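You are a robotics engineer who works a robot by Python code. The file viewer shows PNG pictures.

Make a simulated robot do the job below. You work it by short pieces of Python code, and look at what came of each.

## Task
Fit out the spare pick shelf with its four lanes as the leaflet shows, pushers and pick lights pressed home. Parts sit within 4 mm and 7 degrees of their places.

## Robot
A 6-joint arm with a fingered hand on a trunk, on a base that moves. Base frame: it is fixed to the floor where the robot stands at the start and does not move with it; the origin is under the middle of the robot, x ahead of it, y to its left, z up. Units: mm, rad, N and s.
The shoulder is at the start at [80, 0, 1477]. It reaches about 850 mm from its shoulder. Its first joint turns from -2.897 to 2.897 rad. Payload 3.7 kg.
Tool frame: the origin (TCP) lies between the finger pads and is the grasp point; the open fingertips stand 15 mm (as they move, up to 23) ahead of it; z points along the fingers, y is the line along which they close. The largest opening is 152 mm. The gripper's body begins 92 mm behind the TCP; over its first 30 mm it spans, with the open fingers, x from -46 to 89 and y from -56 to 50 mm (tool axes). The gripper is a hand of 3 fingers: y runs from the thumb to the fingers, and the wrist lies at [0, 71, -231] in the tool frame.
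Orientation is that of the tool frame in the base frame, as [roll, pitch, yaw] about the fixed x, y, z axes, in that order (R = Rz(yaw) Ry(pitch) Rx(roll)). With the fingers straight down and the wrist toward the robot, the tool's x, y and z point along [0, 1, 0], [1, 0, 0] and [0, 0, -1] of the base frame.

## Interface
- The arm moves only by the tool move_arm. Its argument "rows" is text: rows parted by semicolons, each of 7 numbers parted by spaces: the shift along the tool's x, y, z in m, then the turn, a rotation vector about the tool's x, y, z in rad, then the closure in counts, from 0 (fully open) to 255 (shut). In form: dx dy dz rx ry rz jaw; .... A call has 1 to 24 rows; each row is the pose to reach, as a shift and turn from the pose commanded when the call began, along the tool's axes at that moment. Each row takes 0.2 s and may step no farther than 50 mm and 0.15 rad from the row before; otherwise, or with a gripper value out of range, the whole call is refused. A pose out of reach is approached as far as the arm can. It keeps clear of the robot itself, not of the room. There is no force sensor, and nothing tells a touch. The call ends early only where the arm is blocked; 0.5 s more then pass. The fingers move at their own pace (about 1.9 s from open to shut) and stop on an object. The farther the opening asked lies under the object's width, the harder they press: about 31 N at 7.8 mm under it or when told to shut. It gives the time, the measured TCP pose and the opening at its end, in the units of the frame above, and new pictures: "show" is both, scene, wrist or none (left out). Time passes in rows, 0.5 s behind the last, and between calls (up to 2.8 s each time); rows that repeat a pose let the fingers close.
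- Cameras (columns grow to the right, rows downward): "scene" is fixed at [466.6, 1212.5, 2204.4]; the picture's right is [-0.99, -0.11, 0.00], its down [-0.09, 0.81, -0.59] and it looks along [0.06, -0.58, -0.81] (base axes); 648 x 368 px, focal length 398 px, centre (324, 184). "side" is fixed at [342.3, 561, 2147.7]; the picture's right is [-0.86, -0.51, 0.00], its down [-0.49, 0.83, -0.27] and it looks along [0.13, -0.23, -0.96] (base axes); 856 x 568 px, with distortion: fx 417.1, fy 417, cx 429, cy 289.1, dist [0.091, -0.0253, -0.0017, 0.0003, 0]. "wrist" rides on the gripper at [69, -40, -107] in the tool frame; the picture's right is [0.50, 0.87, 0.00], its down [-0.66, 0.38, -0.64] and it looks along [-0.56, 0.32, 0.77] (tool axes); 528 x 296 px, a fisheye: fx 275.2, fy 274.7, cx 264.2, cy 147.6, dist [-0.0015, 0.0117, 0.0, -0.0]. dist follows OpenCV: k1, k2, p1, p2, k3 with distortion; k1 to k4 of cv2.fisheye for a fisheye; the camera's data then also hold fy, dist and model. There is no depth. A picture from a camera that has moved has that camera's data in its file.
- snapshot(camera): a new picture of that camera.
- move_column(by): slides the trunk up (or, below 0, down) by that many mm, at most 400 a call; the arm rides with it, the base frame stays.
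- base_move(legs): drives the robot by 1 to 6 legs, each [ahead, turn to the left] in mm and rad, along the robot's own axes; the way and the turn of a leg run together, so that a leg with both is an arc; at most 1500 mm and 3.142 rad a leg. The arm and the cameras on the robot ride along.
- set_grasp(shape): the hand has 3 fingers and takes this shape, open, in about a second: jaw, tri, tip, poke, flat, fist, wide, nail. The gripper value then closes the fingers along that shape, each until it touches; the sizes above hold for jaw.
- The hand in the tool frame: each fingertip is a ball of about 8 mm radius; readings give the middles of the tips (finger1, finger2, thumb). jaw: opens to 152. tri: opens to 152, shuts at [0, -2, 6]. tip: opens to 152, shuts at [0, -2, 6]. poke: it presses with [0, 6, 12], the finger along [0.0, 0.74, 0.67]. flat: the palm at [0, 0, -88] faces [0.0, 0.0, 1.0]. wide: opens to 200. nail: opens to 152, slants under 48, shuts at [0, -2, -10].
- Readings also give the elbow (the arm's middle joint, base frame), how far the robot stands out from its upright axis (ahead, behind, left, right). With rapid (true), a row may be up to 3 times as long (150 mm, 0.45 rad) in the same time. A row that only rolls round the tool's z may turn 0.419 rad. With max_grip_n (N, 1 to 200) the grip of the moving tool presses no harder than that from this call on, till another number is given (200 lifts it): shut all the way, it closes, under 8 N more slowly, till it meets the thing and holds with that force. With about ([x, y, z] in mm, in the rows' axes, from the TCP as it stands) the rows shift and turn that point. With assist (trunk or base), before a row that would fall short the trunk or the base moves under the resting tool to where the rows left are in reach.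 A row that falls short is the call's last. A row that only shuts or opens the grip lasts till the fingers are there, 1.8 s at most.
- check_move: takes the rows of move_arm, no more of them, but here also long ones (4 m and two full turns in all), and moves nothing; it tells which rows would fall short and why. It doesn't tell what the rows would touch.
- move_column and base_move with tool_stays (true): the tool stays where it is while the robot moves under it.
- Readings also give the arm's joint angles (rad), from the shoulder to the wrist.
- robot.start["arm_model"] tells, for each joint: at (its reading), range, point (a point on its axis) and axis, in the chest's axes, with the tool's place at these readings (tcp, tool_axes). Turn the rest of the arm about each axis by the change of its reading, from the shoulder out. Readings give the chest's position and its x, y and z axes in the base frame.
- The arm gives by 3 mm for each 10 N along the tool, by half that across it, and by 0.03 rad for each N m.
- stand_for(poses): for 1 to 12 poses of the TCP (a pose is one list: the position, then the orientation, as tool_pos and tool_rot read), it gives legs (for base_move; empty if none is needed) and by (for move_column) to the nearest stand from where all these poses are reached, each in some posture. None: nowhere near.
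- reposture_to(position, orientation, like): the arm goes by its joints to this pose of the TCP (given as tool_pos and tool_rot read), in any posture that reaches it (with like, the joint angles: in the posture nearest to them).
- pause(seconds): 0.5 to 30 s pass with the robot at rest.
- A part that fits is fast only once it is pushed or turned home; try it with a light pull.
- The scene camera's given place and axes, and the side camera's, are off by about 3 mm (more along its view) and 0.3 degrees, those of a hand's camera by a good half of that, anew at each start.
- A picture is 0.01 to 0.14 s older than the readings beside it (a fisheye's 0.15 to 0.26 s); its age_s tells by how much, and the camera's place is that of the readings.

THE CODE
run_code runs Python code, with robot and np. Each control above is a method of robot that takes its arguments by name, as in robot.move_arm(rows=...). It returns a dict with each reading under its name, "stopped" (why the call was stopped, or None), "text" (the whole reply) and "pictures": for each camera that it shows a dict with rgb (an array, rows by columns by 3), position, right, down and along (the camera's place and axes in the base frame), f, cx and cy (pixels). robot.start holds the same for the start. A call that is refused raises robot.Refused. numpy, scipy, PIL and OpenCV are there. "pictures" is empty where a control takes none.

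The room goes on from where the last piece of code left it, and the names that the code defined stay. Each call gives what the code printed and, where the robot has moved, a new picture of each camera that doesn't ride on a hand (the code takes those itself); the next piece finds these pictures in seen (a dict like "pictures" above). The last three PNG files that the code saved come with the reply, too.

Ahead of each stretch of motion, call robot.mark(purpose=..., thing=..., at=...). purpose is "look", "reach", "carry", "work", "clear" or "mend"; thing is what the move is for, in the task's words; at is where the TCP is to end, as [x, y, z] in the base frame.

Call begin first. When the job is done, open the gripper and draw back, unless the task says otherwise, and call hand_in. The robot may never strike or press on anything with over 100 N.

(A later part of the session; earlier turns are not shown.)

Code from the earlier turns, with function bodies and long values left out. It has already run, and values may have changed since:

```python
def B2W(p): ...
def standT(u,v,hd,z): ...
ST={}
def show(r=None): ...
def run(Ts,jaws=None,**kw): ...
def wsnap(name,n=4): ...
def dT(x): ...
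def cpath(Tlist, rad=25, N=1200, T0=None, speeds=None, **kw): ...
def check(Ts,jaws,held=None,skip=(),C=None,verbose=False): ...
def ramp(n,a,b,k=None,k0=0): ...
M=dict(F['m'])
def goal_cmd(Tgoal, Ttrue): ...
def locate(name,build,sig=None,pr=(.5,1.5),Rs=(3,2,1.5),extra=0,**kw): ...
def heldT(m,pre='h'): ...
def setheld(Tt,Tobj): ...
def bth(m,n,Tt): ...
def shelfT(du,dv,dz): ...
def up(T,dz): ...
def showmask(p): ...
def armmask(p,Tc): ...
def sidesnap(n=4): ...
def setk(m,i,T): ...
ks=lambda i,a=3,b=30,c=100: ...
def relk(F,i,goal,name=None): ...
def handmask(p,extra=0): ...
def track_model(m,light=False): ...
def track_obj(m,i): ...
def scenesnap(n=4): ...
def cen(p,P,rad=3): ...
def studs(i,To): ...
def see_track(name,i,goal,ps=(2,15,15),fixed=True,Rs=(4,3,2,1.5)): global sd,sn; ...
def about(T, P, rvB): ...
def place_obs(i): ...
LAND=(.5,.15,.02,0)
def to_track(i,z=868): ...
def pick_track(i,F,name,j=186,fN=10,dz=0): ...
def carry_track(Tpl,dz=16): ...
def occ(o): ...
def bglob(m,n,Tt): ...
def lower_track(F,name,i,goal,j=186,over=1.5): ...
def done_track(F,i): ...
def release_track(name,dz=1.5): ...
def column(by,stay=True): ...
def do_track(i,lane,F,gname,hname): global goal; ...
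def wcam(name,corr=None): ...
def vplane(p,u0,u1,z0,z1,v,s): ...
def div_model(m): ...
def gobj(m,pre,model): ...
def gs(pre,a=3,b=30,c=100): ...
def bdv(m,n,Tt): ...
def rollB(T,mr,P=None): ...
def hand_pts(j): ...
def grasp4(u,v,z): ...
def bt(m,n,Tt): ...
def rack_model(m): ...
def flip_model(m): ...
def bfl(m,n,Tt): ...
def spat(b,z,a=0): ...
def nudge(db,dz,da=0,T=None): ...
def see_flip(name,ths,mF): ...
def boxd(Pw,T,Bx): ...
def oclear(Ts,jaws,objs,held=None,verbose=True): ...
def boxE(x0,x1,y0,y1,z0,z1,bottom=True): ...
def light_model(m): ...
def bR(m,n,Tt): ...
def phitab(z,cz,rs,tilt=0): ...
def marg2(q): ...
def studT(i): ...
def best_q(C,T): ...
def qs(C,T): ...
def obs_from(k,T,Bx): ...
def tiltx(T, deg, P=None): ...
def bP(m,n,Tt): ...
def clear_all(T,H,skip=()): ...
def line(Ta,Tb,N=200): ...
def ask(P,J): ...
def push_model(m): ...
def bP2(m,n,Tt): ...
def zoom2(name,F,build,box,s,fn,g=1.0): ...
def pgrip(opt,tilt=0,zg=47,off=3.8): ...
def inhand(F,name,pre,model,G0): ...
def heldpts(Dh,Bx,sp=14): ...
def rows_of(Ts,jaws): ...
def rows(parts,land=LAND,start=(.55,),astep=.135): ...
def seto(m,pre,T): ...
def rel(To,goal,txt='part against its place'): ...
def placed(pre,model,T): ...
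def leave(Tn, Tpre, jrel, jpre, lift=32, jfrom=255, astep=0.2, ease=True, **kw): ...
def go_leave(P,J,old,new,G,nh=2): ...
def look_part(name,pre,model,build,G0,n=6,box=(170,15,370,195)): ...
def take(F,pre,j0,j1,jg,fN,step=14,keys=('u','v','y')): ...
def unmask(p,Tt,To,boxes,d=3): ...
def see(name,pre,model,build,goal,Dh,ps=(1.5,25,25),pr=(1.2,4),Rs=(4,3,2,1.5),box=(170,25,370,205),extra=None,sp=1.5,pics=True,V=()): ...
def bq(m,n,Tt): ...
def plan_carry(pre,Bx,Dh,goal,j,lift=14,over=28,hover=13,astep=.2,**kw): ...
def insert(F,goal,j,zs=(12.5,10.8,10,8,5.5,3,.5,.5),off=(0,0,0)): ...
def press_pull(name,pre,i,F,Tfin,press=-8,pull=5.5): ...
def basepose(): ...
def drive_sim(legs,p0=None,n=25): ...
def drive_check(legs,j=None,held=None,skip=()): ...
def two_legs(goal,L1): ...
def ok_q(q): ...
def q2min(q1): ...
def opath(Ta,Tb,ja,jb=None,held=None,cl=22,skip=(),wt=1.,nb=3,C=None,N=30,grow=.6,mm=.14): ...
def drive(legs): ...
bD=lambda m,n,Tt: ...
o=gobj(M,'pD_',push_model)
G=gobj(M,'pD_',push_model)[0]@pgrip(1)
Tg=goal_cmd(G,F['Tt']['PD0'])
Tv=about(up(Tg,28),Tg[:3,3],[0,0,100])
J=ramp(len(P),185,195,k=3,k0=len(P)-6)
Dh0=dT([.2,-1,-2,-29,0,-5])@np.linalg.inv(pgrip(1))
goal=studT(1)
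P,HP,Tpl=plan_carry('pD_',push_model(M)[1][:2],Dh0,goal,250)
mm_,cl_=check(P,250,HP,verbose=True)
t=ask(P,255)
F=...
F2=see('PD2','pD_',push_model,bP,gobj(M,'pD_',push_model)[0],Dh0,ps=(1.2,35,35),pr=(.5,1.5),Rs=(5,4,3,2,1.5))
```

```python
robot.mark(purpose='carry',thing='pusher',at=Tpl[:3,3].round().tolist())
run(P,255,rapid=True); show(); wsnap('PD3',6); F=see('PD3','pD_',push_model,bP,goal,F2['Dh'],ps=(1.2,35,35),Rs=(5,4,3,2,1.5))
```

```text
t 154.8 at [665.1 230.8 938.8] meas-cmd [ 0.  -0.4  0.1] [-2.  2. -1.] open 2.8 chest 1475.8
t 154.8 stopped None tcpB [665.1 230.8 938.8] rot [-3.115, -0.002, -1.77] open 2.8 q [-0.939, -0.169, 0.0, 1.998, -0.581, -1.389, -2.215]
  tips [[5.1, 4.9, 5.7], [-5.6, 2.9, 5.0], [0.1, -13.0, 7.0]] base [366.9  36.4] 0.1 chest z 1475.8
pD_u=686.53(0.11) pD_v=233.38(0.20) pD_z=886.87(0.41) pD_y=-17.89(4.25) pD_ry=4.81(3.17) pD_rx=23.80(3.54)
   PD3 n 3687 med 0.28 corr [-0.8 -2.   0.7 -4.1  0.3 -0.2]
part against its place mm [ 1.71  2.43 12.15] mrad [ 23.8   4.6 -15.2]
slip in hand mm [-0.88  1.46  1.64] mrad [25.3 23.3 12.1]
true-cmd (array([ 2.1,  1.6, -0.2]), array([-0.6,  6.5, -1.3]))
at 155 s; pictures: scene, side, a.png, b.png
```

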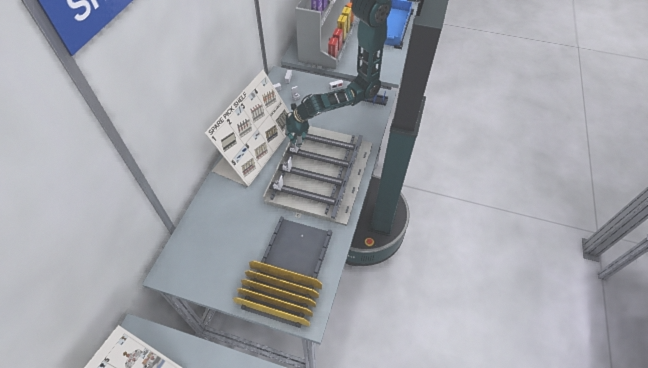

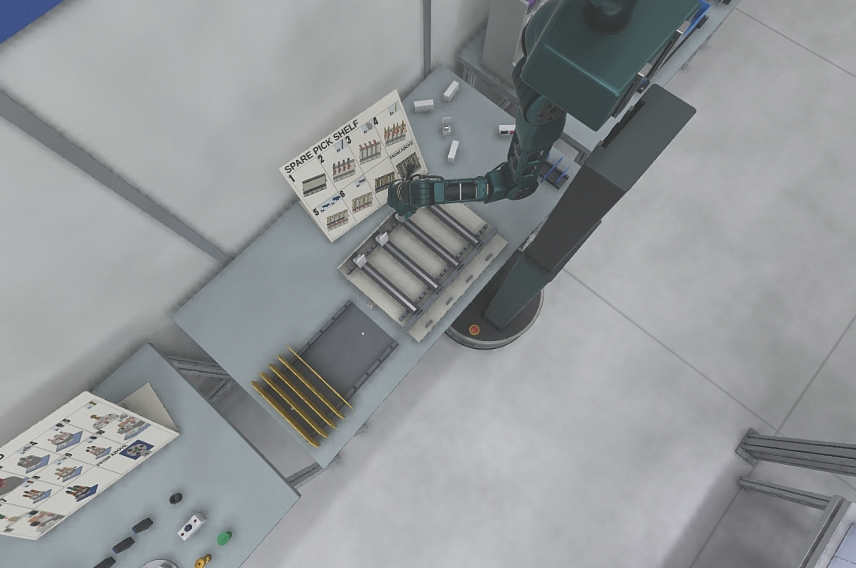

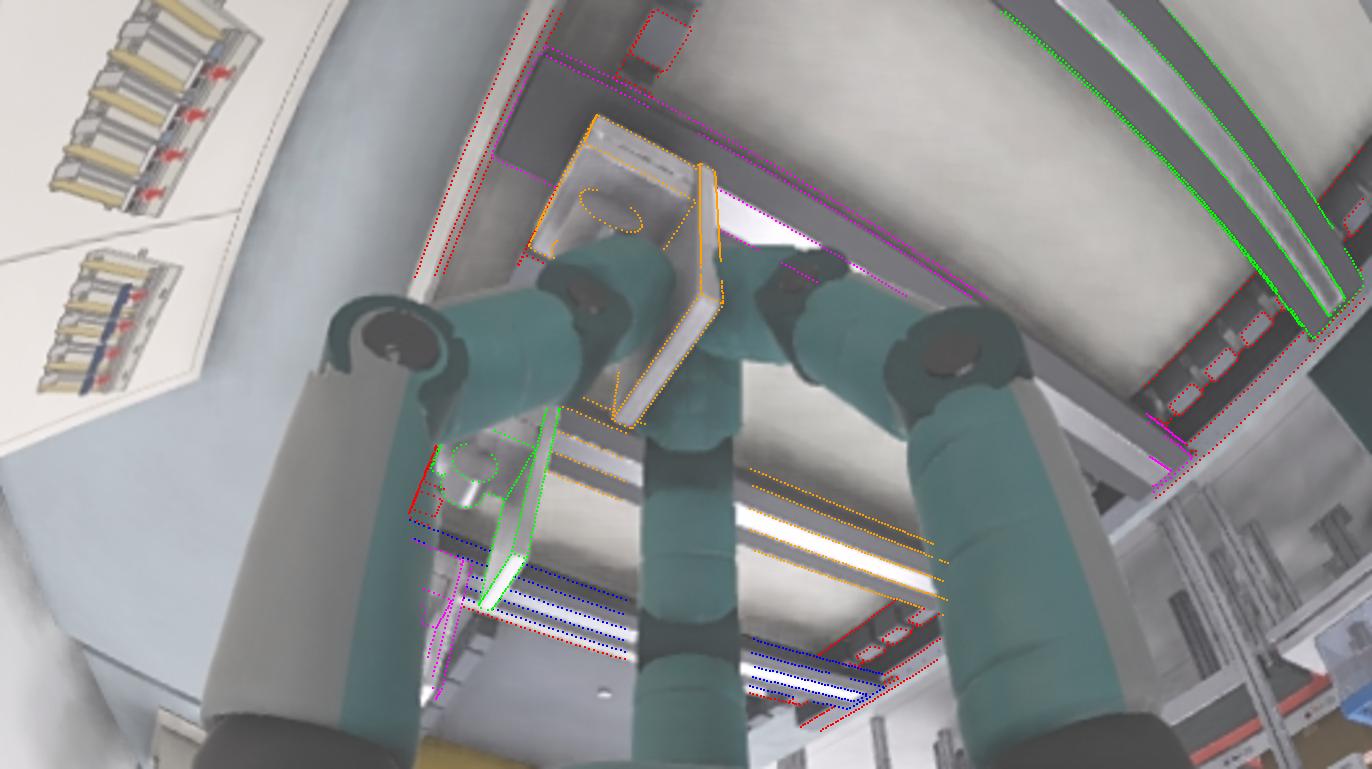

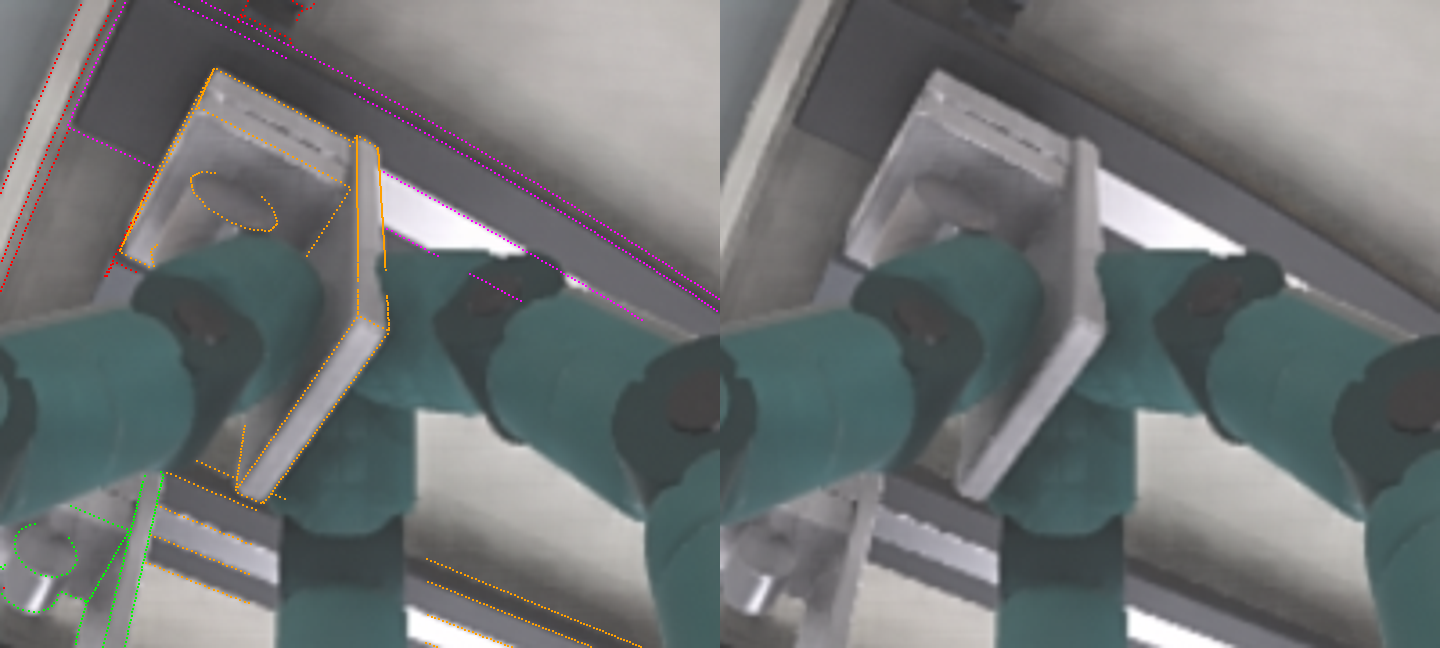

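```python
Dh=F['Dh']; Tfin=insert(F,goal,255,zs=(11.5,10.8,10,8,5.5,3,.5,.5),off=(-.2,.2,0)); show(); wsnap('PD4',6); F=see('PD4','pD_',push_model,bP,goal,Dh,ps=(1,20,20))
```

```text
t 156.9 at [663.9 230.1 927.5] meas-cmd [1.  0.2 0.5] [ 3. -2. -2.] open 2.7 chest 1475.8
t 156.9 stopped None tcpB [663.9 230.1 927.5] rot [-3.106, -0.021, -1.756] open 2.7 q [-0.955, -0.171, 0.0, 1.955, -0.602, -1.361, -2.197]
  tips [[5.1, 4.9, 5.7], [-6.4, 3.9, 5.4], [0.0, -11.0, 7.0]] base [366.9  36.4] 0.1 chest z 1475.8
pD_u=685.35(0.10) pD_v=230.92(0.19) pD_z=875.70(0.38) pD_y=-0.98(4.00) pD_ry=-7.42(3.00) pD_rx=4.31(3.31)
   PD4 n 3668 med 0.25 corr [-0.1 -1.1  1.  -4.6  0.5  0.5]
part against its place mm [ 0.53 -0.04  0.98] mrad [ 4.3 -7.4  1.8]
slip in hand mm [0.12 0.07 0.35] mrad [ 1.  -4.8  3.7]
true-cmd (array([ 2.57,  1.16, -0.12]), array([ 2.6,  3.8, -3.3]))
at 157 s; pictures: scene, side, a.png, b.png
```

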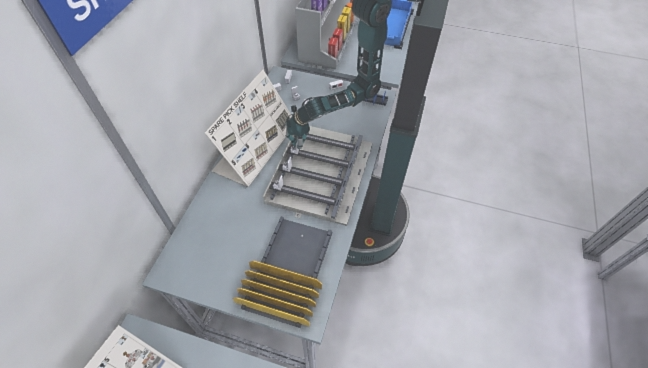

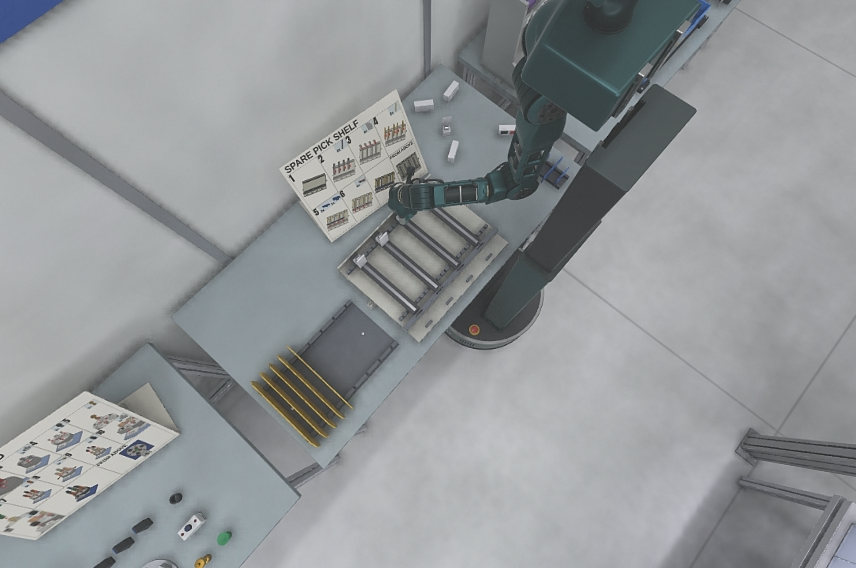

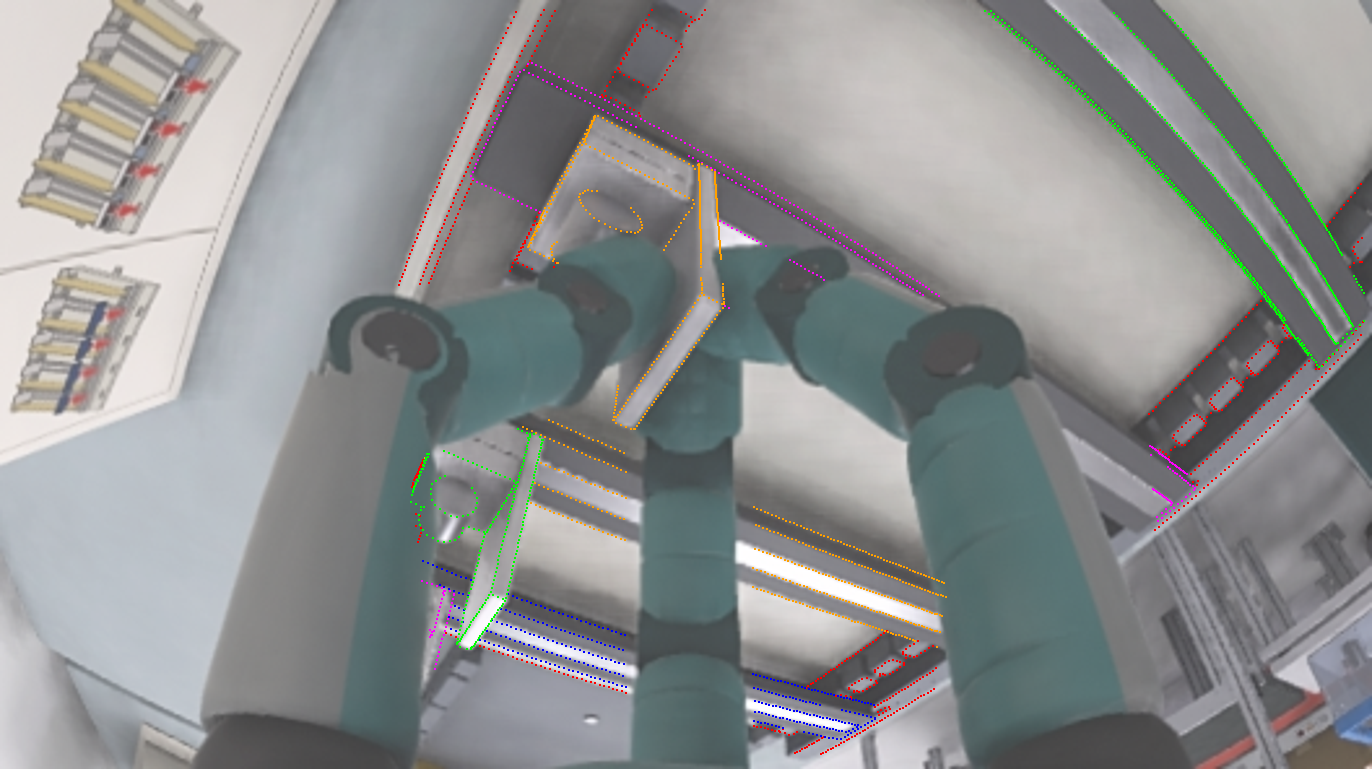

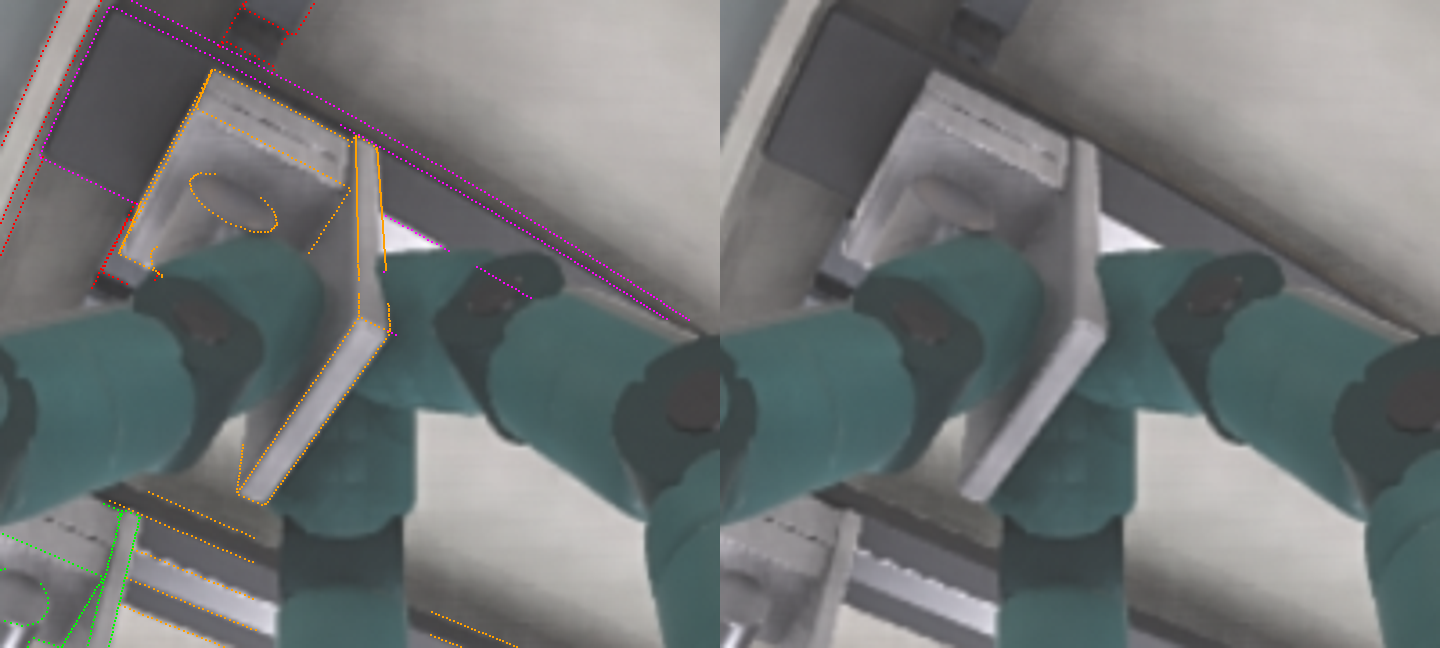

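```python
F8=press_pull('PD5','pD_',1,F,Tfin,press=-9.5,pull=4.5); show()
```

```text
t 158.1 at [664.1 230.2 924.3] meas-cmd [1.3 0.3 7.3] [ 8. -7. -3.] open 4.5 chest 1477.0
t 159.0 at [664.1 229.4 932. ] meas-cmd [ 1.2 -0.5  1. ] [ 2. -1. -2.] open 4.3 chest 1476.9
rose by 7.7000000000000455
pD_u=686.04(0.13) pD_v=230.92(0.23) pD_z=877.53(0.39) pD_y=3.91(4.65) pD_ry=-12.15(3.37) pD_rx=-1.33(3.80) k1z=876.71(0.46) k1ry=-12.76(3.38) k1rx=-20.61(20.31) k1v=231.05(0.23) k1u=582.14(0.17)
   PD5 n 3612 med 0.25 corr [-0.4 -1.3  3.  -5.4  0.8 -0.2]
part against its place mm [ 1.22 -0.03  2.8 ] mrad [ -1.3 -12.2   6.6]
slip in hand mm [ 0.52 -0.11  0.23] mrad [-4.7 -5.1  4.2]
true-cmd (array([ 2.76,  1.31, -2.52]), array([ 1.7,  4.2, -2.7]))
against the stud mm [-0.28  0.16 -0.51] mrad [19.4  0.5  6.6]
track at the stud rose 3.3173639357523825
t 159.0 stopped None tcpB [664.1 229.4 932. ] rot [-3.107, -0.022, -1.756] open 4.3 q [-0.956, -0.171, 0.0, 1.969, -0.602, -1.372, -2.204]
  tips [[6.3, 2.6, 5.7], [-5.9, 2.9, 5.8], [0.3, -11.8, 5.8]] base [366.9  36.4] 0.1 chest z 1476.9
at 159 s; pictures: scene, side, a.png, b.png
```

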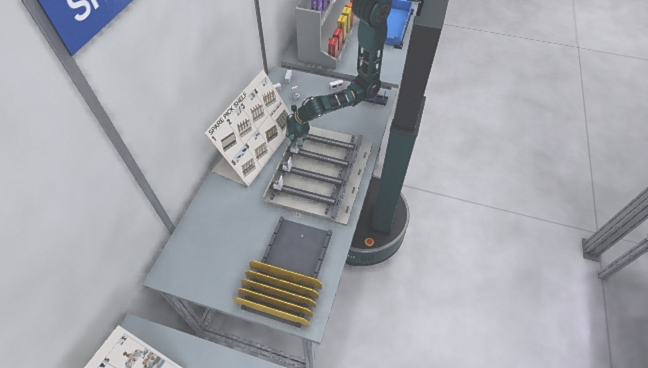

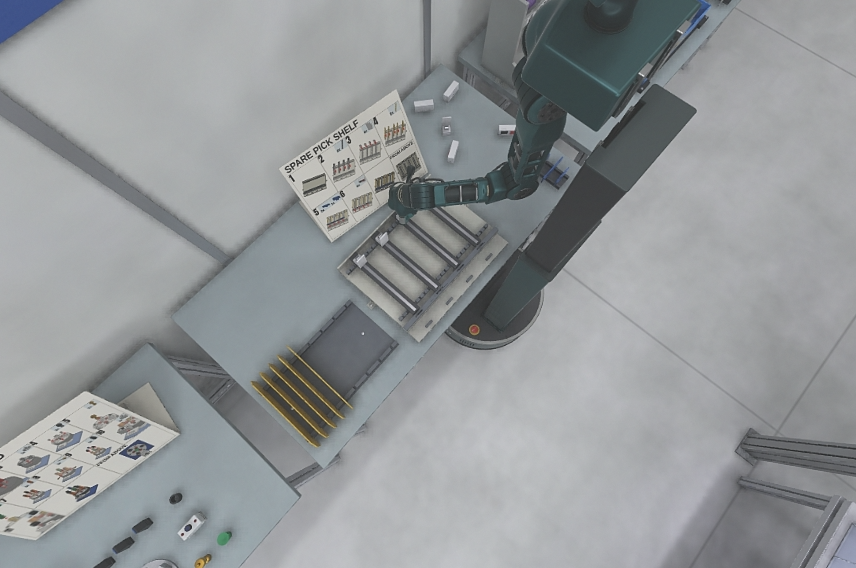

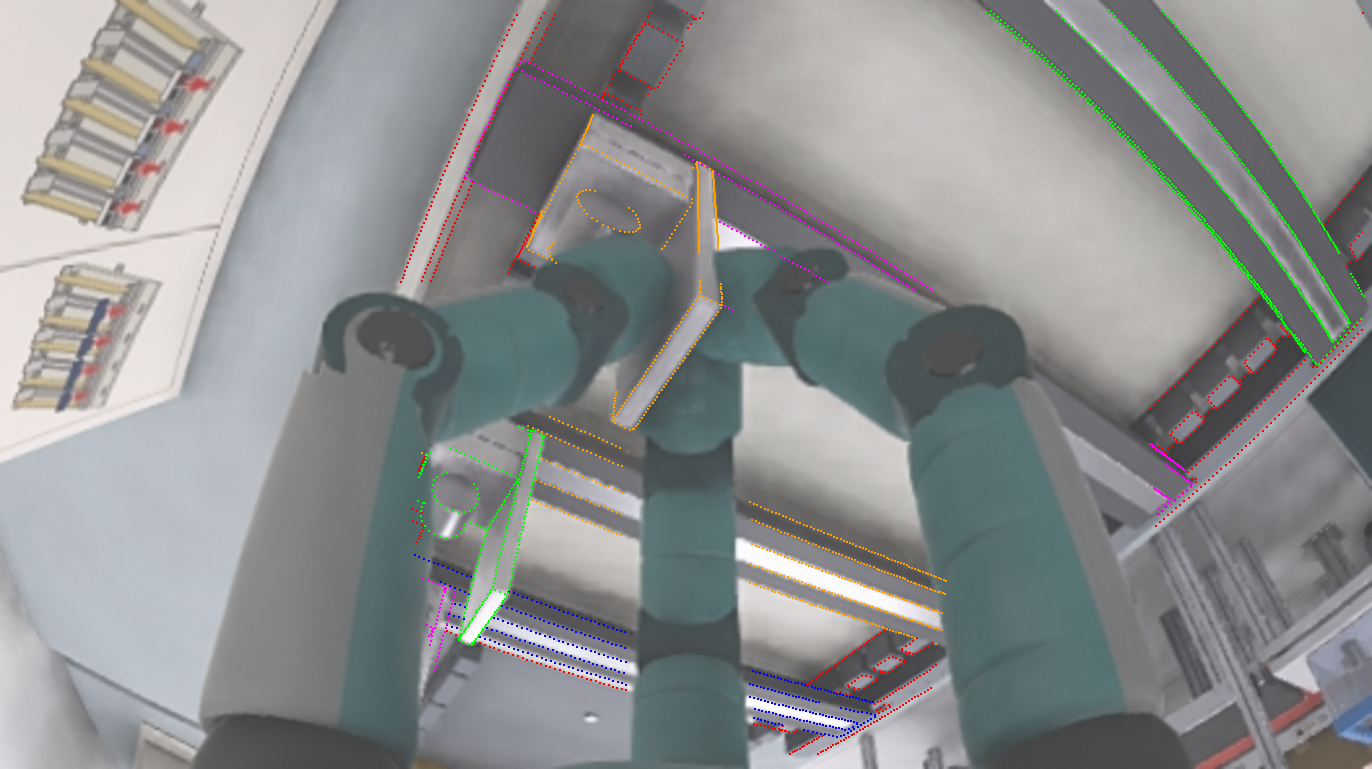

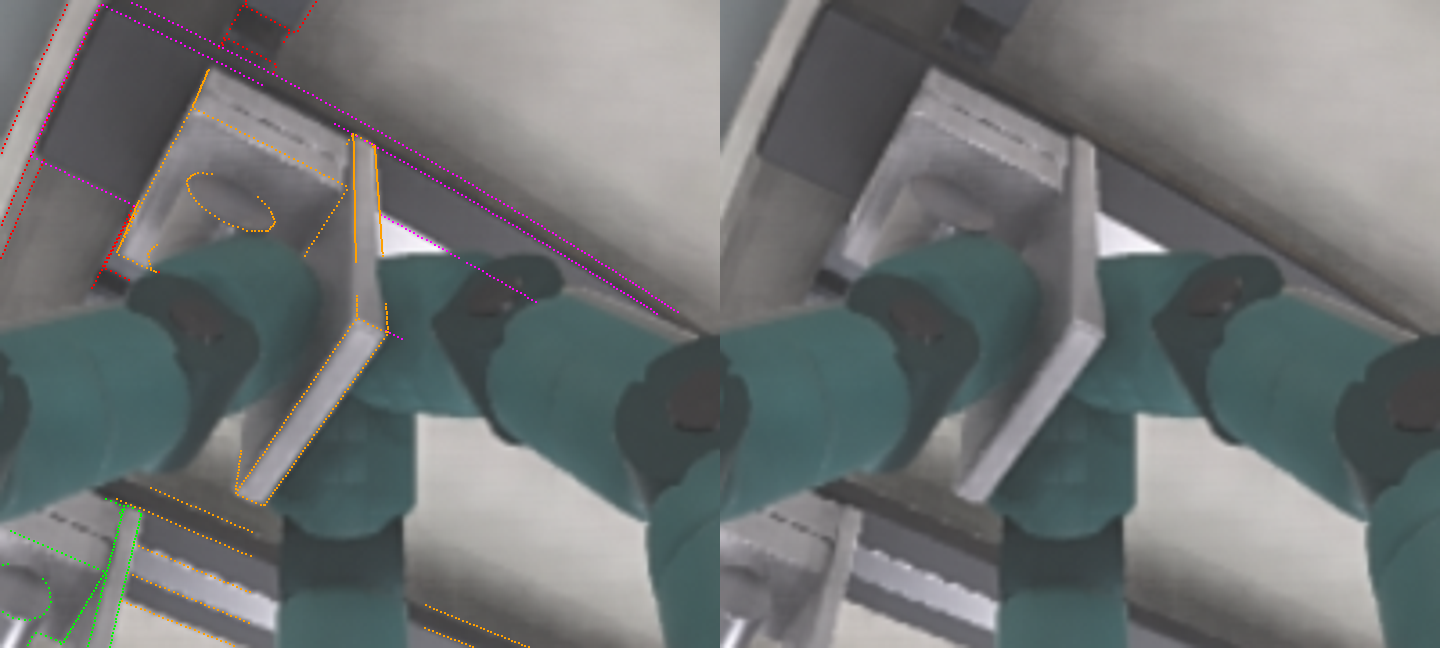

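```python
M['k1u']=581.2; placed('pD_',push_model,studT(1))
GA=gobj(M,'pA',push_model)[0]@pgrip(1); bp=basepose()
for cz in(1477,1468,1460,1452):
    C=standT(bp[0],bp[1],np.degrees(bp[2]),cz)
    print(cz,'grip',[(d,qs(C,tiltx(GA,d))[:23]) for d in(-4,-2,0,2,4)])
    print('     up30',[(d,qs(C,tiltx(up(GA,30),d))[:23]) for d in(0,2,4,6,8)])
```

```text
1477 grip [(-4, 'm0.19 q4 0.52 q6 -1.82 '), (-2, 'none'), (0, 'none'), (2, 'none'), (4, 'none')]
     up30 [(0, 'm0.05 q4 0.57 q6 -1.96 '), (2, 'm0.18 q4 0.26 q6 -1.83 '), (4, 'none'), (6, 'none'), (8, 'none')]
1468 grip [(-4, 'm0.12 q4 0.63 q6 -1.89 '), (-2, 'm0.17 q4 0.46 q6 -1.83 '), (0, 'none'), (2, 'none'), (4, 'none')]
     up30 [(0, 'm-0.02 q4 0.66 q6 -2.02'), (2, 'm0.03 q4 0.50 q6 -1.97 '), (4, 'none'), (6, 'none'), (8, 'none')]
1460 grip [(-4, 'm0.07 q4 0.70 q6 -1.94 '), (-2, 'm0.10 q4 0.57 q6 -1.91 '), (0, 'm0.20 q4 0.32 q6 -1.81 '), (2, 'none'), (4, 'none')]
     up30 [(0, 'm-0.07 q4 0.72 q6 -2.07'), (2, 'm-0.03 q4 0.59 q6 -2.04'), (4, 'm0.06 q4 0.37 q6 -1.95 '), (6, 'none'), (8, 'none')]
1452 grip [(-4, 'm0.02 q4 0.77 q6 -1.99 '), (-2, 'm0.04 q4 0.66 q6 -1.97 '), (0, 'm0.09 q4 0.50 q6 -1.92 '), (2, 'none'), (4, 'none')]
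     up30 [(0, 'm-0.11 q4 0.78 q6 -2.12'), (2, 'm-0.08 q4 0.67 q6 -2.09'), (4, 'm-0.03 q4 0.51 q6 -2.04'), (6, 'none'), (8, 'none')]
at 159 s; pictures: none, as the robot has not moved
```

```python
Tpre=tiltx(up(GA,31),.6); print(qs(ST['C'],Tpre))
Tf2=Tfin.copy(); Tf2[:3,3]+=B2W([-1,0,0])
Tn=up(Tf2,.5); P,J=leave(Tn,Tpre,205,180,astep=.2,wt=.6); P=[up(Tf2,1),up(Tf2,-3)]+P; J=[255,255]+J; mm_,cl_=check(P[6:],J[6:],verbose=True); t=ask(P,J); print(len(P))
if 'every row' in t and mm_>.03 and cl_>5 and len(P)<=28:
    go_leave(P,J,'pusher','pusher',GA,nh=4); F=look_part('PA1','pA',push_model,bP,pgrip(1))
```

```text
m0.05 q4 0.53 q6 -1.96 q7 0.24
0 [670.3 219.7 968.2] 203 [-0.91 -0.14  2.09 -0.63 -1.57 -2.13] m 0.44 18 pD_
1 [678.7 207.5 976.8] 202 [-0.86 -0.14  2.12 -0.65 -1.65 -2.01] m 0.36 28 pD_
2 [687.3 191.5 984.8] 201 [-0.79 -0.14  2.15 -0.67 -1.72 -1.89] m 0.29 37 pD_
3 [695.7 171.6 992.2] 199 [-0.71 -0.16  2.2  -0.67 -1.78 -1.79] m 0.23 49 pD_
4 [703.3 148.1 998.7] 198 [-0.62 -0.18  2.24 -0.67 -1.82 -1.68] m 0.19 70 pD_
5 [ 710.2  122.  1004.1] 197 [-0.51 -0.2   2.28 -0.65 -1.84 -1.57] m 0.16 96 pD_
6 [ 716.6   95.7 1007.3] 195 [-0.39 -0.22  2.3  -0.62 -1.86 -1.47] m 0.15 105 leaflet
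7 [ 724.1   69.1 1007.4] 194 [-0.26 -0.23  2.31 -0.58 -1.87 -1.36] m 0.14 93 leaflet
8 [ 734.3   43.8 1003.2] 193 [-0.14 -0.22  2.28 -0.53 -1.87 -1.26] m 0.14 76 leaflet
9 [749.5  18.  993.2] 191 [-0.01 -0.19  2.22 -0.46 -1.86 -1.15] m 0.14 53 leaflet
10 [770.8  -8.2 977.9] 190 [ 0.11 -0.13  2.1  -0.39 -1.86 -1.03] m 0.15 35 leaflet
11 [798.3 -36.3 958.8] 189 [ 0.22 -0.03  1.94 -0.3  -1.85 -0.91] m 0.15 23 leaflet
12 [829.2 -65.  940.5] 187 [ 0.31  0.1   1.72 -0.22 -1.85 -0.79] m 0.16 26 leaflet
13 [859.7 -92.5 927.3] 186 [ 0.37  0.26  1.47 -0.13 -1.86 -0.66] m 0.15 27 pA
14 [ 884.6 -115.8  922.4] 185 [ 0.42  0.42  1.2  -0.05 -1.87 -0.53] m 0.14 26 pA
15 [ 898.1 -131.9  925. ] 183 [ 0.45  0.58  0.95  0.03 -1.88 -0.38] m 0.13 37 pA
16 [ 896.7 -141.2  929.2] 182 [ 0.47  0.7   0.74  0.09 -1.9  -0.23] m 0.11 42 pA
17 [ 879.5 -147.   927.1] 181 [ 0.49  0.76  0.6   0.13 -1.92 -0.06] m 0.09 32 pA
18 [ 849.2 -151.8  915.3] 180 [ 0.5   0.76  0.54  0.15 -1.94  0.12] m 0.06 18 pA
19 [ 831.2 -153.7  907.5] 180 [ 0.51  0.74  0.53  0.16 -1.95  0.21] m 0.05 11 pA
20 [ 825.3 -154.1  905.1] 180 [ 0.51  0.73  0.53  0.16 -1.96  0.24] m 0.05 9 pA
21 [ 824.7 -154.2  904.8] 180 [ 0.51  0.73  0.53  0.16 -1.96  0.24] m 0.05 9 pA
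22 [ 824.7 -154.2  904.8] 180 [ 0.51  0.73  0.53  0.16 -1.96  0.24] m 0.05 9 pA
rows 23 margin 0.05 dq 0.27 clear 9 pA@21
every row is in reach
fingertips at the last pose, as now bent (base frame): [[788.0, -306.0, 900.0], [778.0, -313.0, 900.0], [774.0, -297.0, 899.0]]
29
at 159 s; pictures: scene, side
```

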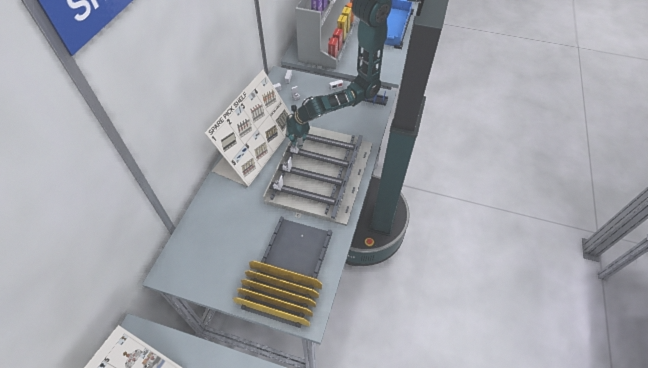

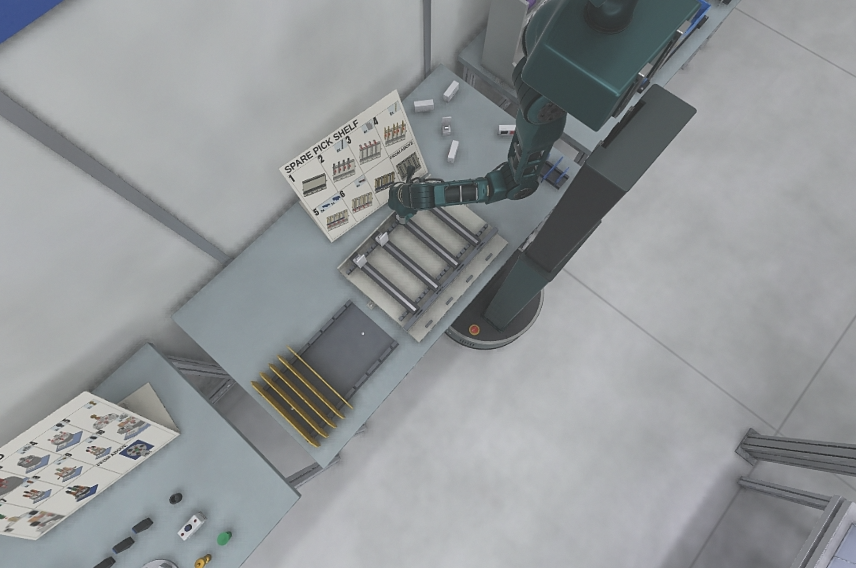

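```python
P,J=leave(Tn,Tpre,205,180,astep=.22,wt=1,mm=.085,cl=26); P=[up(Tf2,1),up(Tf2,-3)]+P; J=[255,255]+J; mm_,cl_=check(P[6:],J[6:],verbose=True); t=ask(P,J); print(len(P),[int(np.degrees(np.arccos(-T[2,2]))) for T in P])
if 'every row' in t and mm_>.03 and cl_>5 and len(P)<=28:
    go_leave(P,J,'pusher','pusher',GA,nh=4); F=look_part('PA1','pA',push_model,bP,pgrip(1))
```

```text
0 [667.5 226.3 966.5] 203 [-0.96 -0.12  2.05 -0.67 -1.61 -2.08] m 0.40 17 pD_
1 [675.9 216.1 973.9] 202 [-0.93 -0.1   2.06 -0.73 -1.72 -1.93] m 0.29 24 pD_
2 [687.  196.9 980.5] 200 [-0.88 -0.1   2.08 -0.77 -1.8  -1.8 ] m 0.21 31 pD_
3 [698.7 170.8 985.6] 199 [-0.79 -0.12  2.11 -0.8  -1.85 -1.67] m 0.15 43 pD_
4 [709.5 139.5 989. ] 198 [-0.68 -0.14  2.15 -0.8  -1.89 -1.56] m 0.12 71 pD_
5 [718.7 106.5 990. ] 196 [-0.55 -0.16  2.17 -0.78 -1.91 -1.45] m 0.09 87 stud0
6 [727.2  73.5 987.8] 195 [-0.41 -0.17  2.17 -0.74 -1.92 -1.33] m 0.08 80 leaflet
7 [736.7  42.7 981.6] 193 [-0.25 -0.17  2.15 -0.68 -1.92 -1.22] m 0.08 62 leaflet
8 [749.6  14.6 971.4] 192 [-0.1  -0.14  2.09 -0.59 -1.92 -1.11] m 0.09 41 leaflet
9 [767.6 -11.8 958.5] 191 [ 0.05 -0.08  2.   -0.47 -1.91 -1.  ] m 0.09 32 leaflet
10 [790.9 -38.  945.6] 189 [ 0.19  0.    1.87 -0.35 -1.91 -0.89] m 0.10 25 leaflet
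11 [817.3 -65.2 935.7] 188 [ 0.32  0.1   1.71 -0.21 -1.9  -0.78] m 0.11 30 leaflet
12 [844.5 -93.4 931. ] 186 [ 0.42  0.22  1.53 -0.07 -1.9  -0.66] m 0.11 30 pA
13 [ 869.7 -121.5  932.3] 185 [ 0.5   0.36  1.32  0.06 -1.9  -0.54] m 0.11 25 pA
14 [ 889.  -146.2  938.1] 184 [ 0.57  0.5   1.1   0.18 -1.9  -0.4 ] m 0.10 41 pA
15 [ 895.7 -161.4  941.9] 182 [ 0.59  0.63  0.87  0.27 -1.91 -0.24] m 0.09 52 pA
16 [ 881.7 -162.8  933.9] 181 [ 0.58  0.71  0.69  0.28 -1.93 -0.05] m 0.08 40 pA
17 [ 849.9 -157.2  915.9] 180 [ 0.55  0.73  0.58  0.22 -1.95  0.13] m 0.06 18 pA
18 [ 831.  -154.8  907.3] 180 [ 0.52  0.73  0.54  0.18 -1.95  0.21] m 0.05 11 pA
19 [ 825.4 -154.2  905.1] 180 [ 0.52  0.73  0.53  0.16 -1.96  0.24] m 0.05 9 pA
20 [ 824.7 -154.2  904.8] 180 [ 0.51  0.73  0.53  0.16 -1.96  0.24] m 0.05 9 pA
21 [ 824.7 -154.2  904.8] 180 [ 0.51  0.73  0.53  0.16 -1.96  0.24] m 0.05 9 pA
rows 22 margin 0.05 dq 0.24 clear 9 pA@20
every row is in reach
fingertips at the last pose, as now bent (base frame): [[788.0, -306.0, 900.0], [778.0, -313.0, 900.0], [774.0, -297.0, 899.0]]
28 [2, 2, 2, 2, 2, 2, 1, 3, 6, 9, 12, 15, 17, 20, 22, 24, 26, 29, 31, 32, 31, 28, 19, 8, 1, 0, 0, 0]
t 160.9 at [661.4 229.5 928.7] meas-cmd [-0.4 -0.4  1.7] [ 3. -0. -3.] open 29.4 chest 1477.0
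t 165.9 at [ 825.  -153.3  904.1] meas-cmd [ 0.3  0.9 -0.7] [-1.  1.  4.] open 43.4 chest 1476.4
t 165.9 stopped None tcpB [ 825.  -153.3  904.1] rot [-3.131, 0.001, 0.639] open 43.4 q [0.511, 0.742, 0.0, 0.515, 0.162, -1.948, 0.241]
  tips [[25.3, 15.8, 6.2], [-25.8, 14.9, 6.0], [-0.5, -30.1, 5.8]] base [366.9  36.4] 0.1 chest z 1476.4
pAu=813.09(0.13) pAv=-140.08(0.12) pAy=2383.18(5.02)
   PA1 n 1111 med 0.35 corr [ 1.2  1.6 -1.   1.7  0.7 -0.7]
true-cmd (array([2.6 , 1.05, 0.52]), array([0.3, 2.3, 3.5]))
hand against the grip mm [  0.29   0.41 -31.52] mrad [ 12.4  -1.4 -15.8]
at 166 s; pictures: scene, side, a.png, b.png
```

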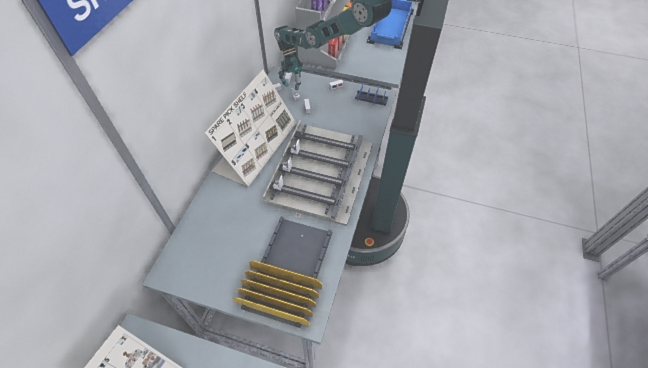

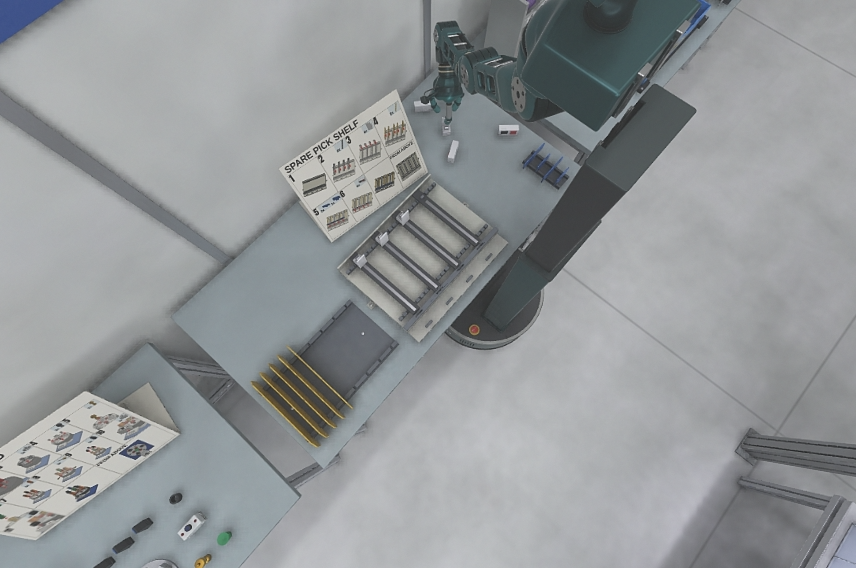

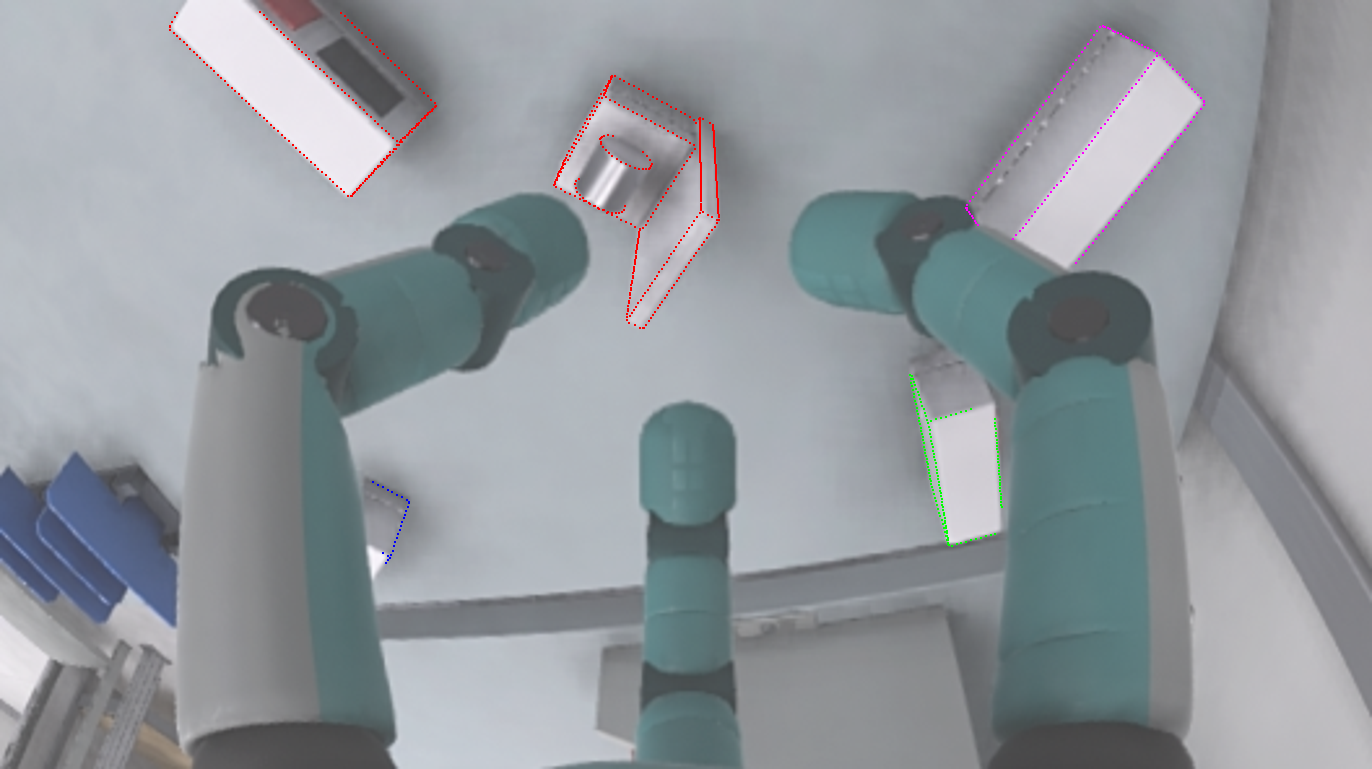

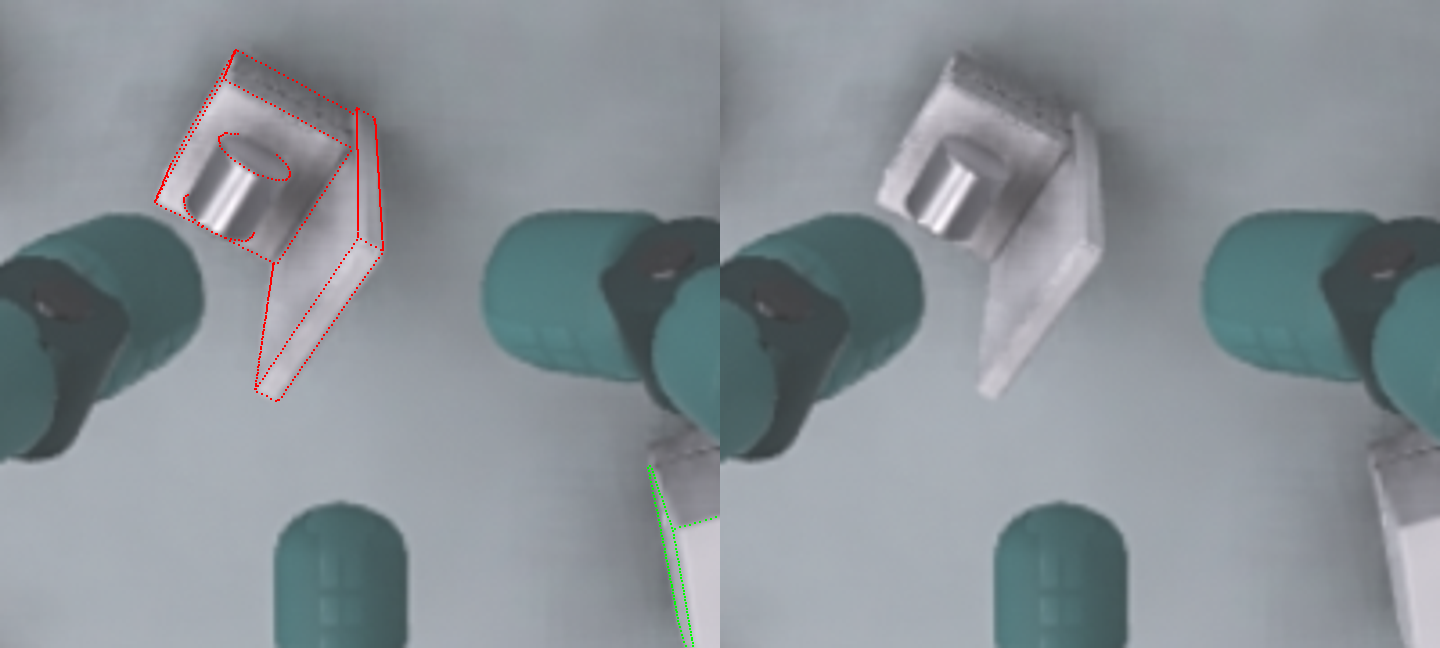

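```python
column(-22,stay=False); wsnap('PA1b',4)
F=locate('PA1b',bP,{'pAu':2,'pAv':2,'pAy':50},pr=(.7,2),sp=1.5,Rs=(5,3,2,1.5)); F['Tn']=F['Tt']['PA1b']; F['G']=gobj(F['m'],'pA',push_model)[0]@pgrip(1); rel(F['Tn'],F['G'],'hand against the grip')
print(qs(ST['C'],goal_cmd(F['G'],F['Tn'])))
if np.abs((np.linalg.inv(F['G'])@F['Tn'])[:2,3]).max()<4:
    take(F,'pA',180,195,255,20,step=8); wsnap('PA2',6); M['pArx']=0; M['pAry']=0
    F2=see('PA2','pA',push_model,bP,gobj(M,'pA',push_model)[0],np.linalg.inv(pgrip(1)),ps=(1.2,35,35),pr=(.5,1.5),Rs=(5,4,3,2,1.5))
```

```text
t 166.9 stopped None tcpB [ 824.  -153.9  882.5] rot [-3.13, 0.001, 0.639] open 43.4 q [0.513, 0.74, 0.0, 0.517, 0.162, -1.948, 0.239]
  tips [[25.3, 15.8, 6.2], [-25.8, 14.9, 6.0], [-0.5, -30.1, 5.8]] base [366.9  36.4] 0.1 chest z 1454.0
meas-cmd (array([-0.71,  0.3 , -0.3 ]), array([0. , 1.5, 4.5]))
pAu=812.69(0.14) pAv=-139.80(0.12) pAy=2373.07(5.69)
   PA1b n 1111 med 0.30 corr [1.7 1.4 0.2 1.  1.8 0.8]
hand against the grip mm [ 0.41  0.69 -9.16] mrad [ 12.2   1.1 -25.2]
m0.10 q4 0.50 q6 -1.91 q7 0.26
m0.10 q4 0.50 q6 -1.91 q7 0.26
t 169.1 at [ 823.7 -152.5  873.3] meas-cmd [-0.2  1.5 -0.3] [ 3. -1. -1.] open 4.8 chest 1454.0
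t 169.1 stopped None tcpB [ 823.7 -152.5  873.3] rot [3.141, -0.002, 0.608] open 4.8 q [0.517, 0.744, 0.0, 0.475, 0.175, -1.895, 0.253]
  tips [[8.7, 5.4, 6.3], [-6.9, 4.6, 7.4], [0.2, -13.5, 7.1]] base [366.9  36.4] 0.1 chest z 1454.0
pAu=811.25(0.20) pAv=-138.33(0.22) pAz=821.33(0.48) pAy=2382.52(4.64) pAry=1.87(3.47) pArx=2.29(4.62)
   PA2 n 1012 med 0.24 corr [ 0.7  1.3 -0.3 -0.9  0.6 -0. ]
part against its place mm [ 2.06 -0.06  0.53] mrad [2.3 1.9 9.5]
slip in hand mm [ 1.01 -0.07  0.22] mrad [ 3.9  0.5 12.6]
true-cmd (array([1.43, 1.75, 0.49]), array([ 2.3, -1.7, -0.4]))
at 169 s; pictures: scene, side, a.png, b.png
```

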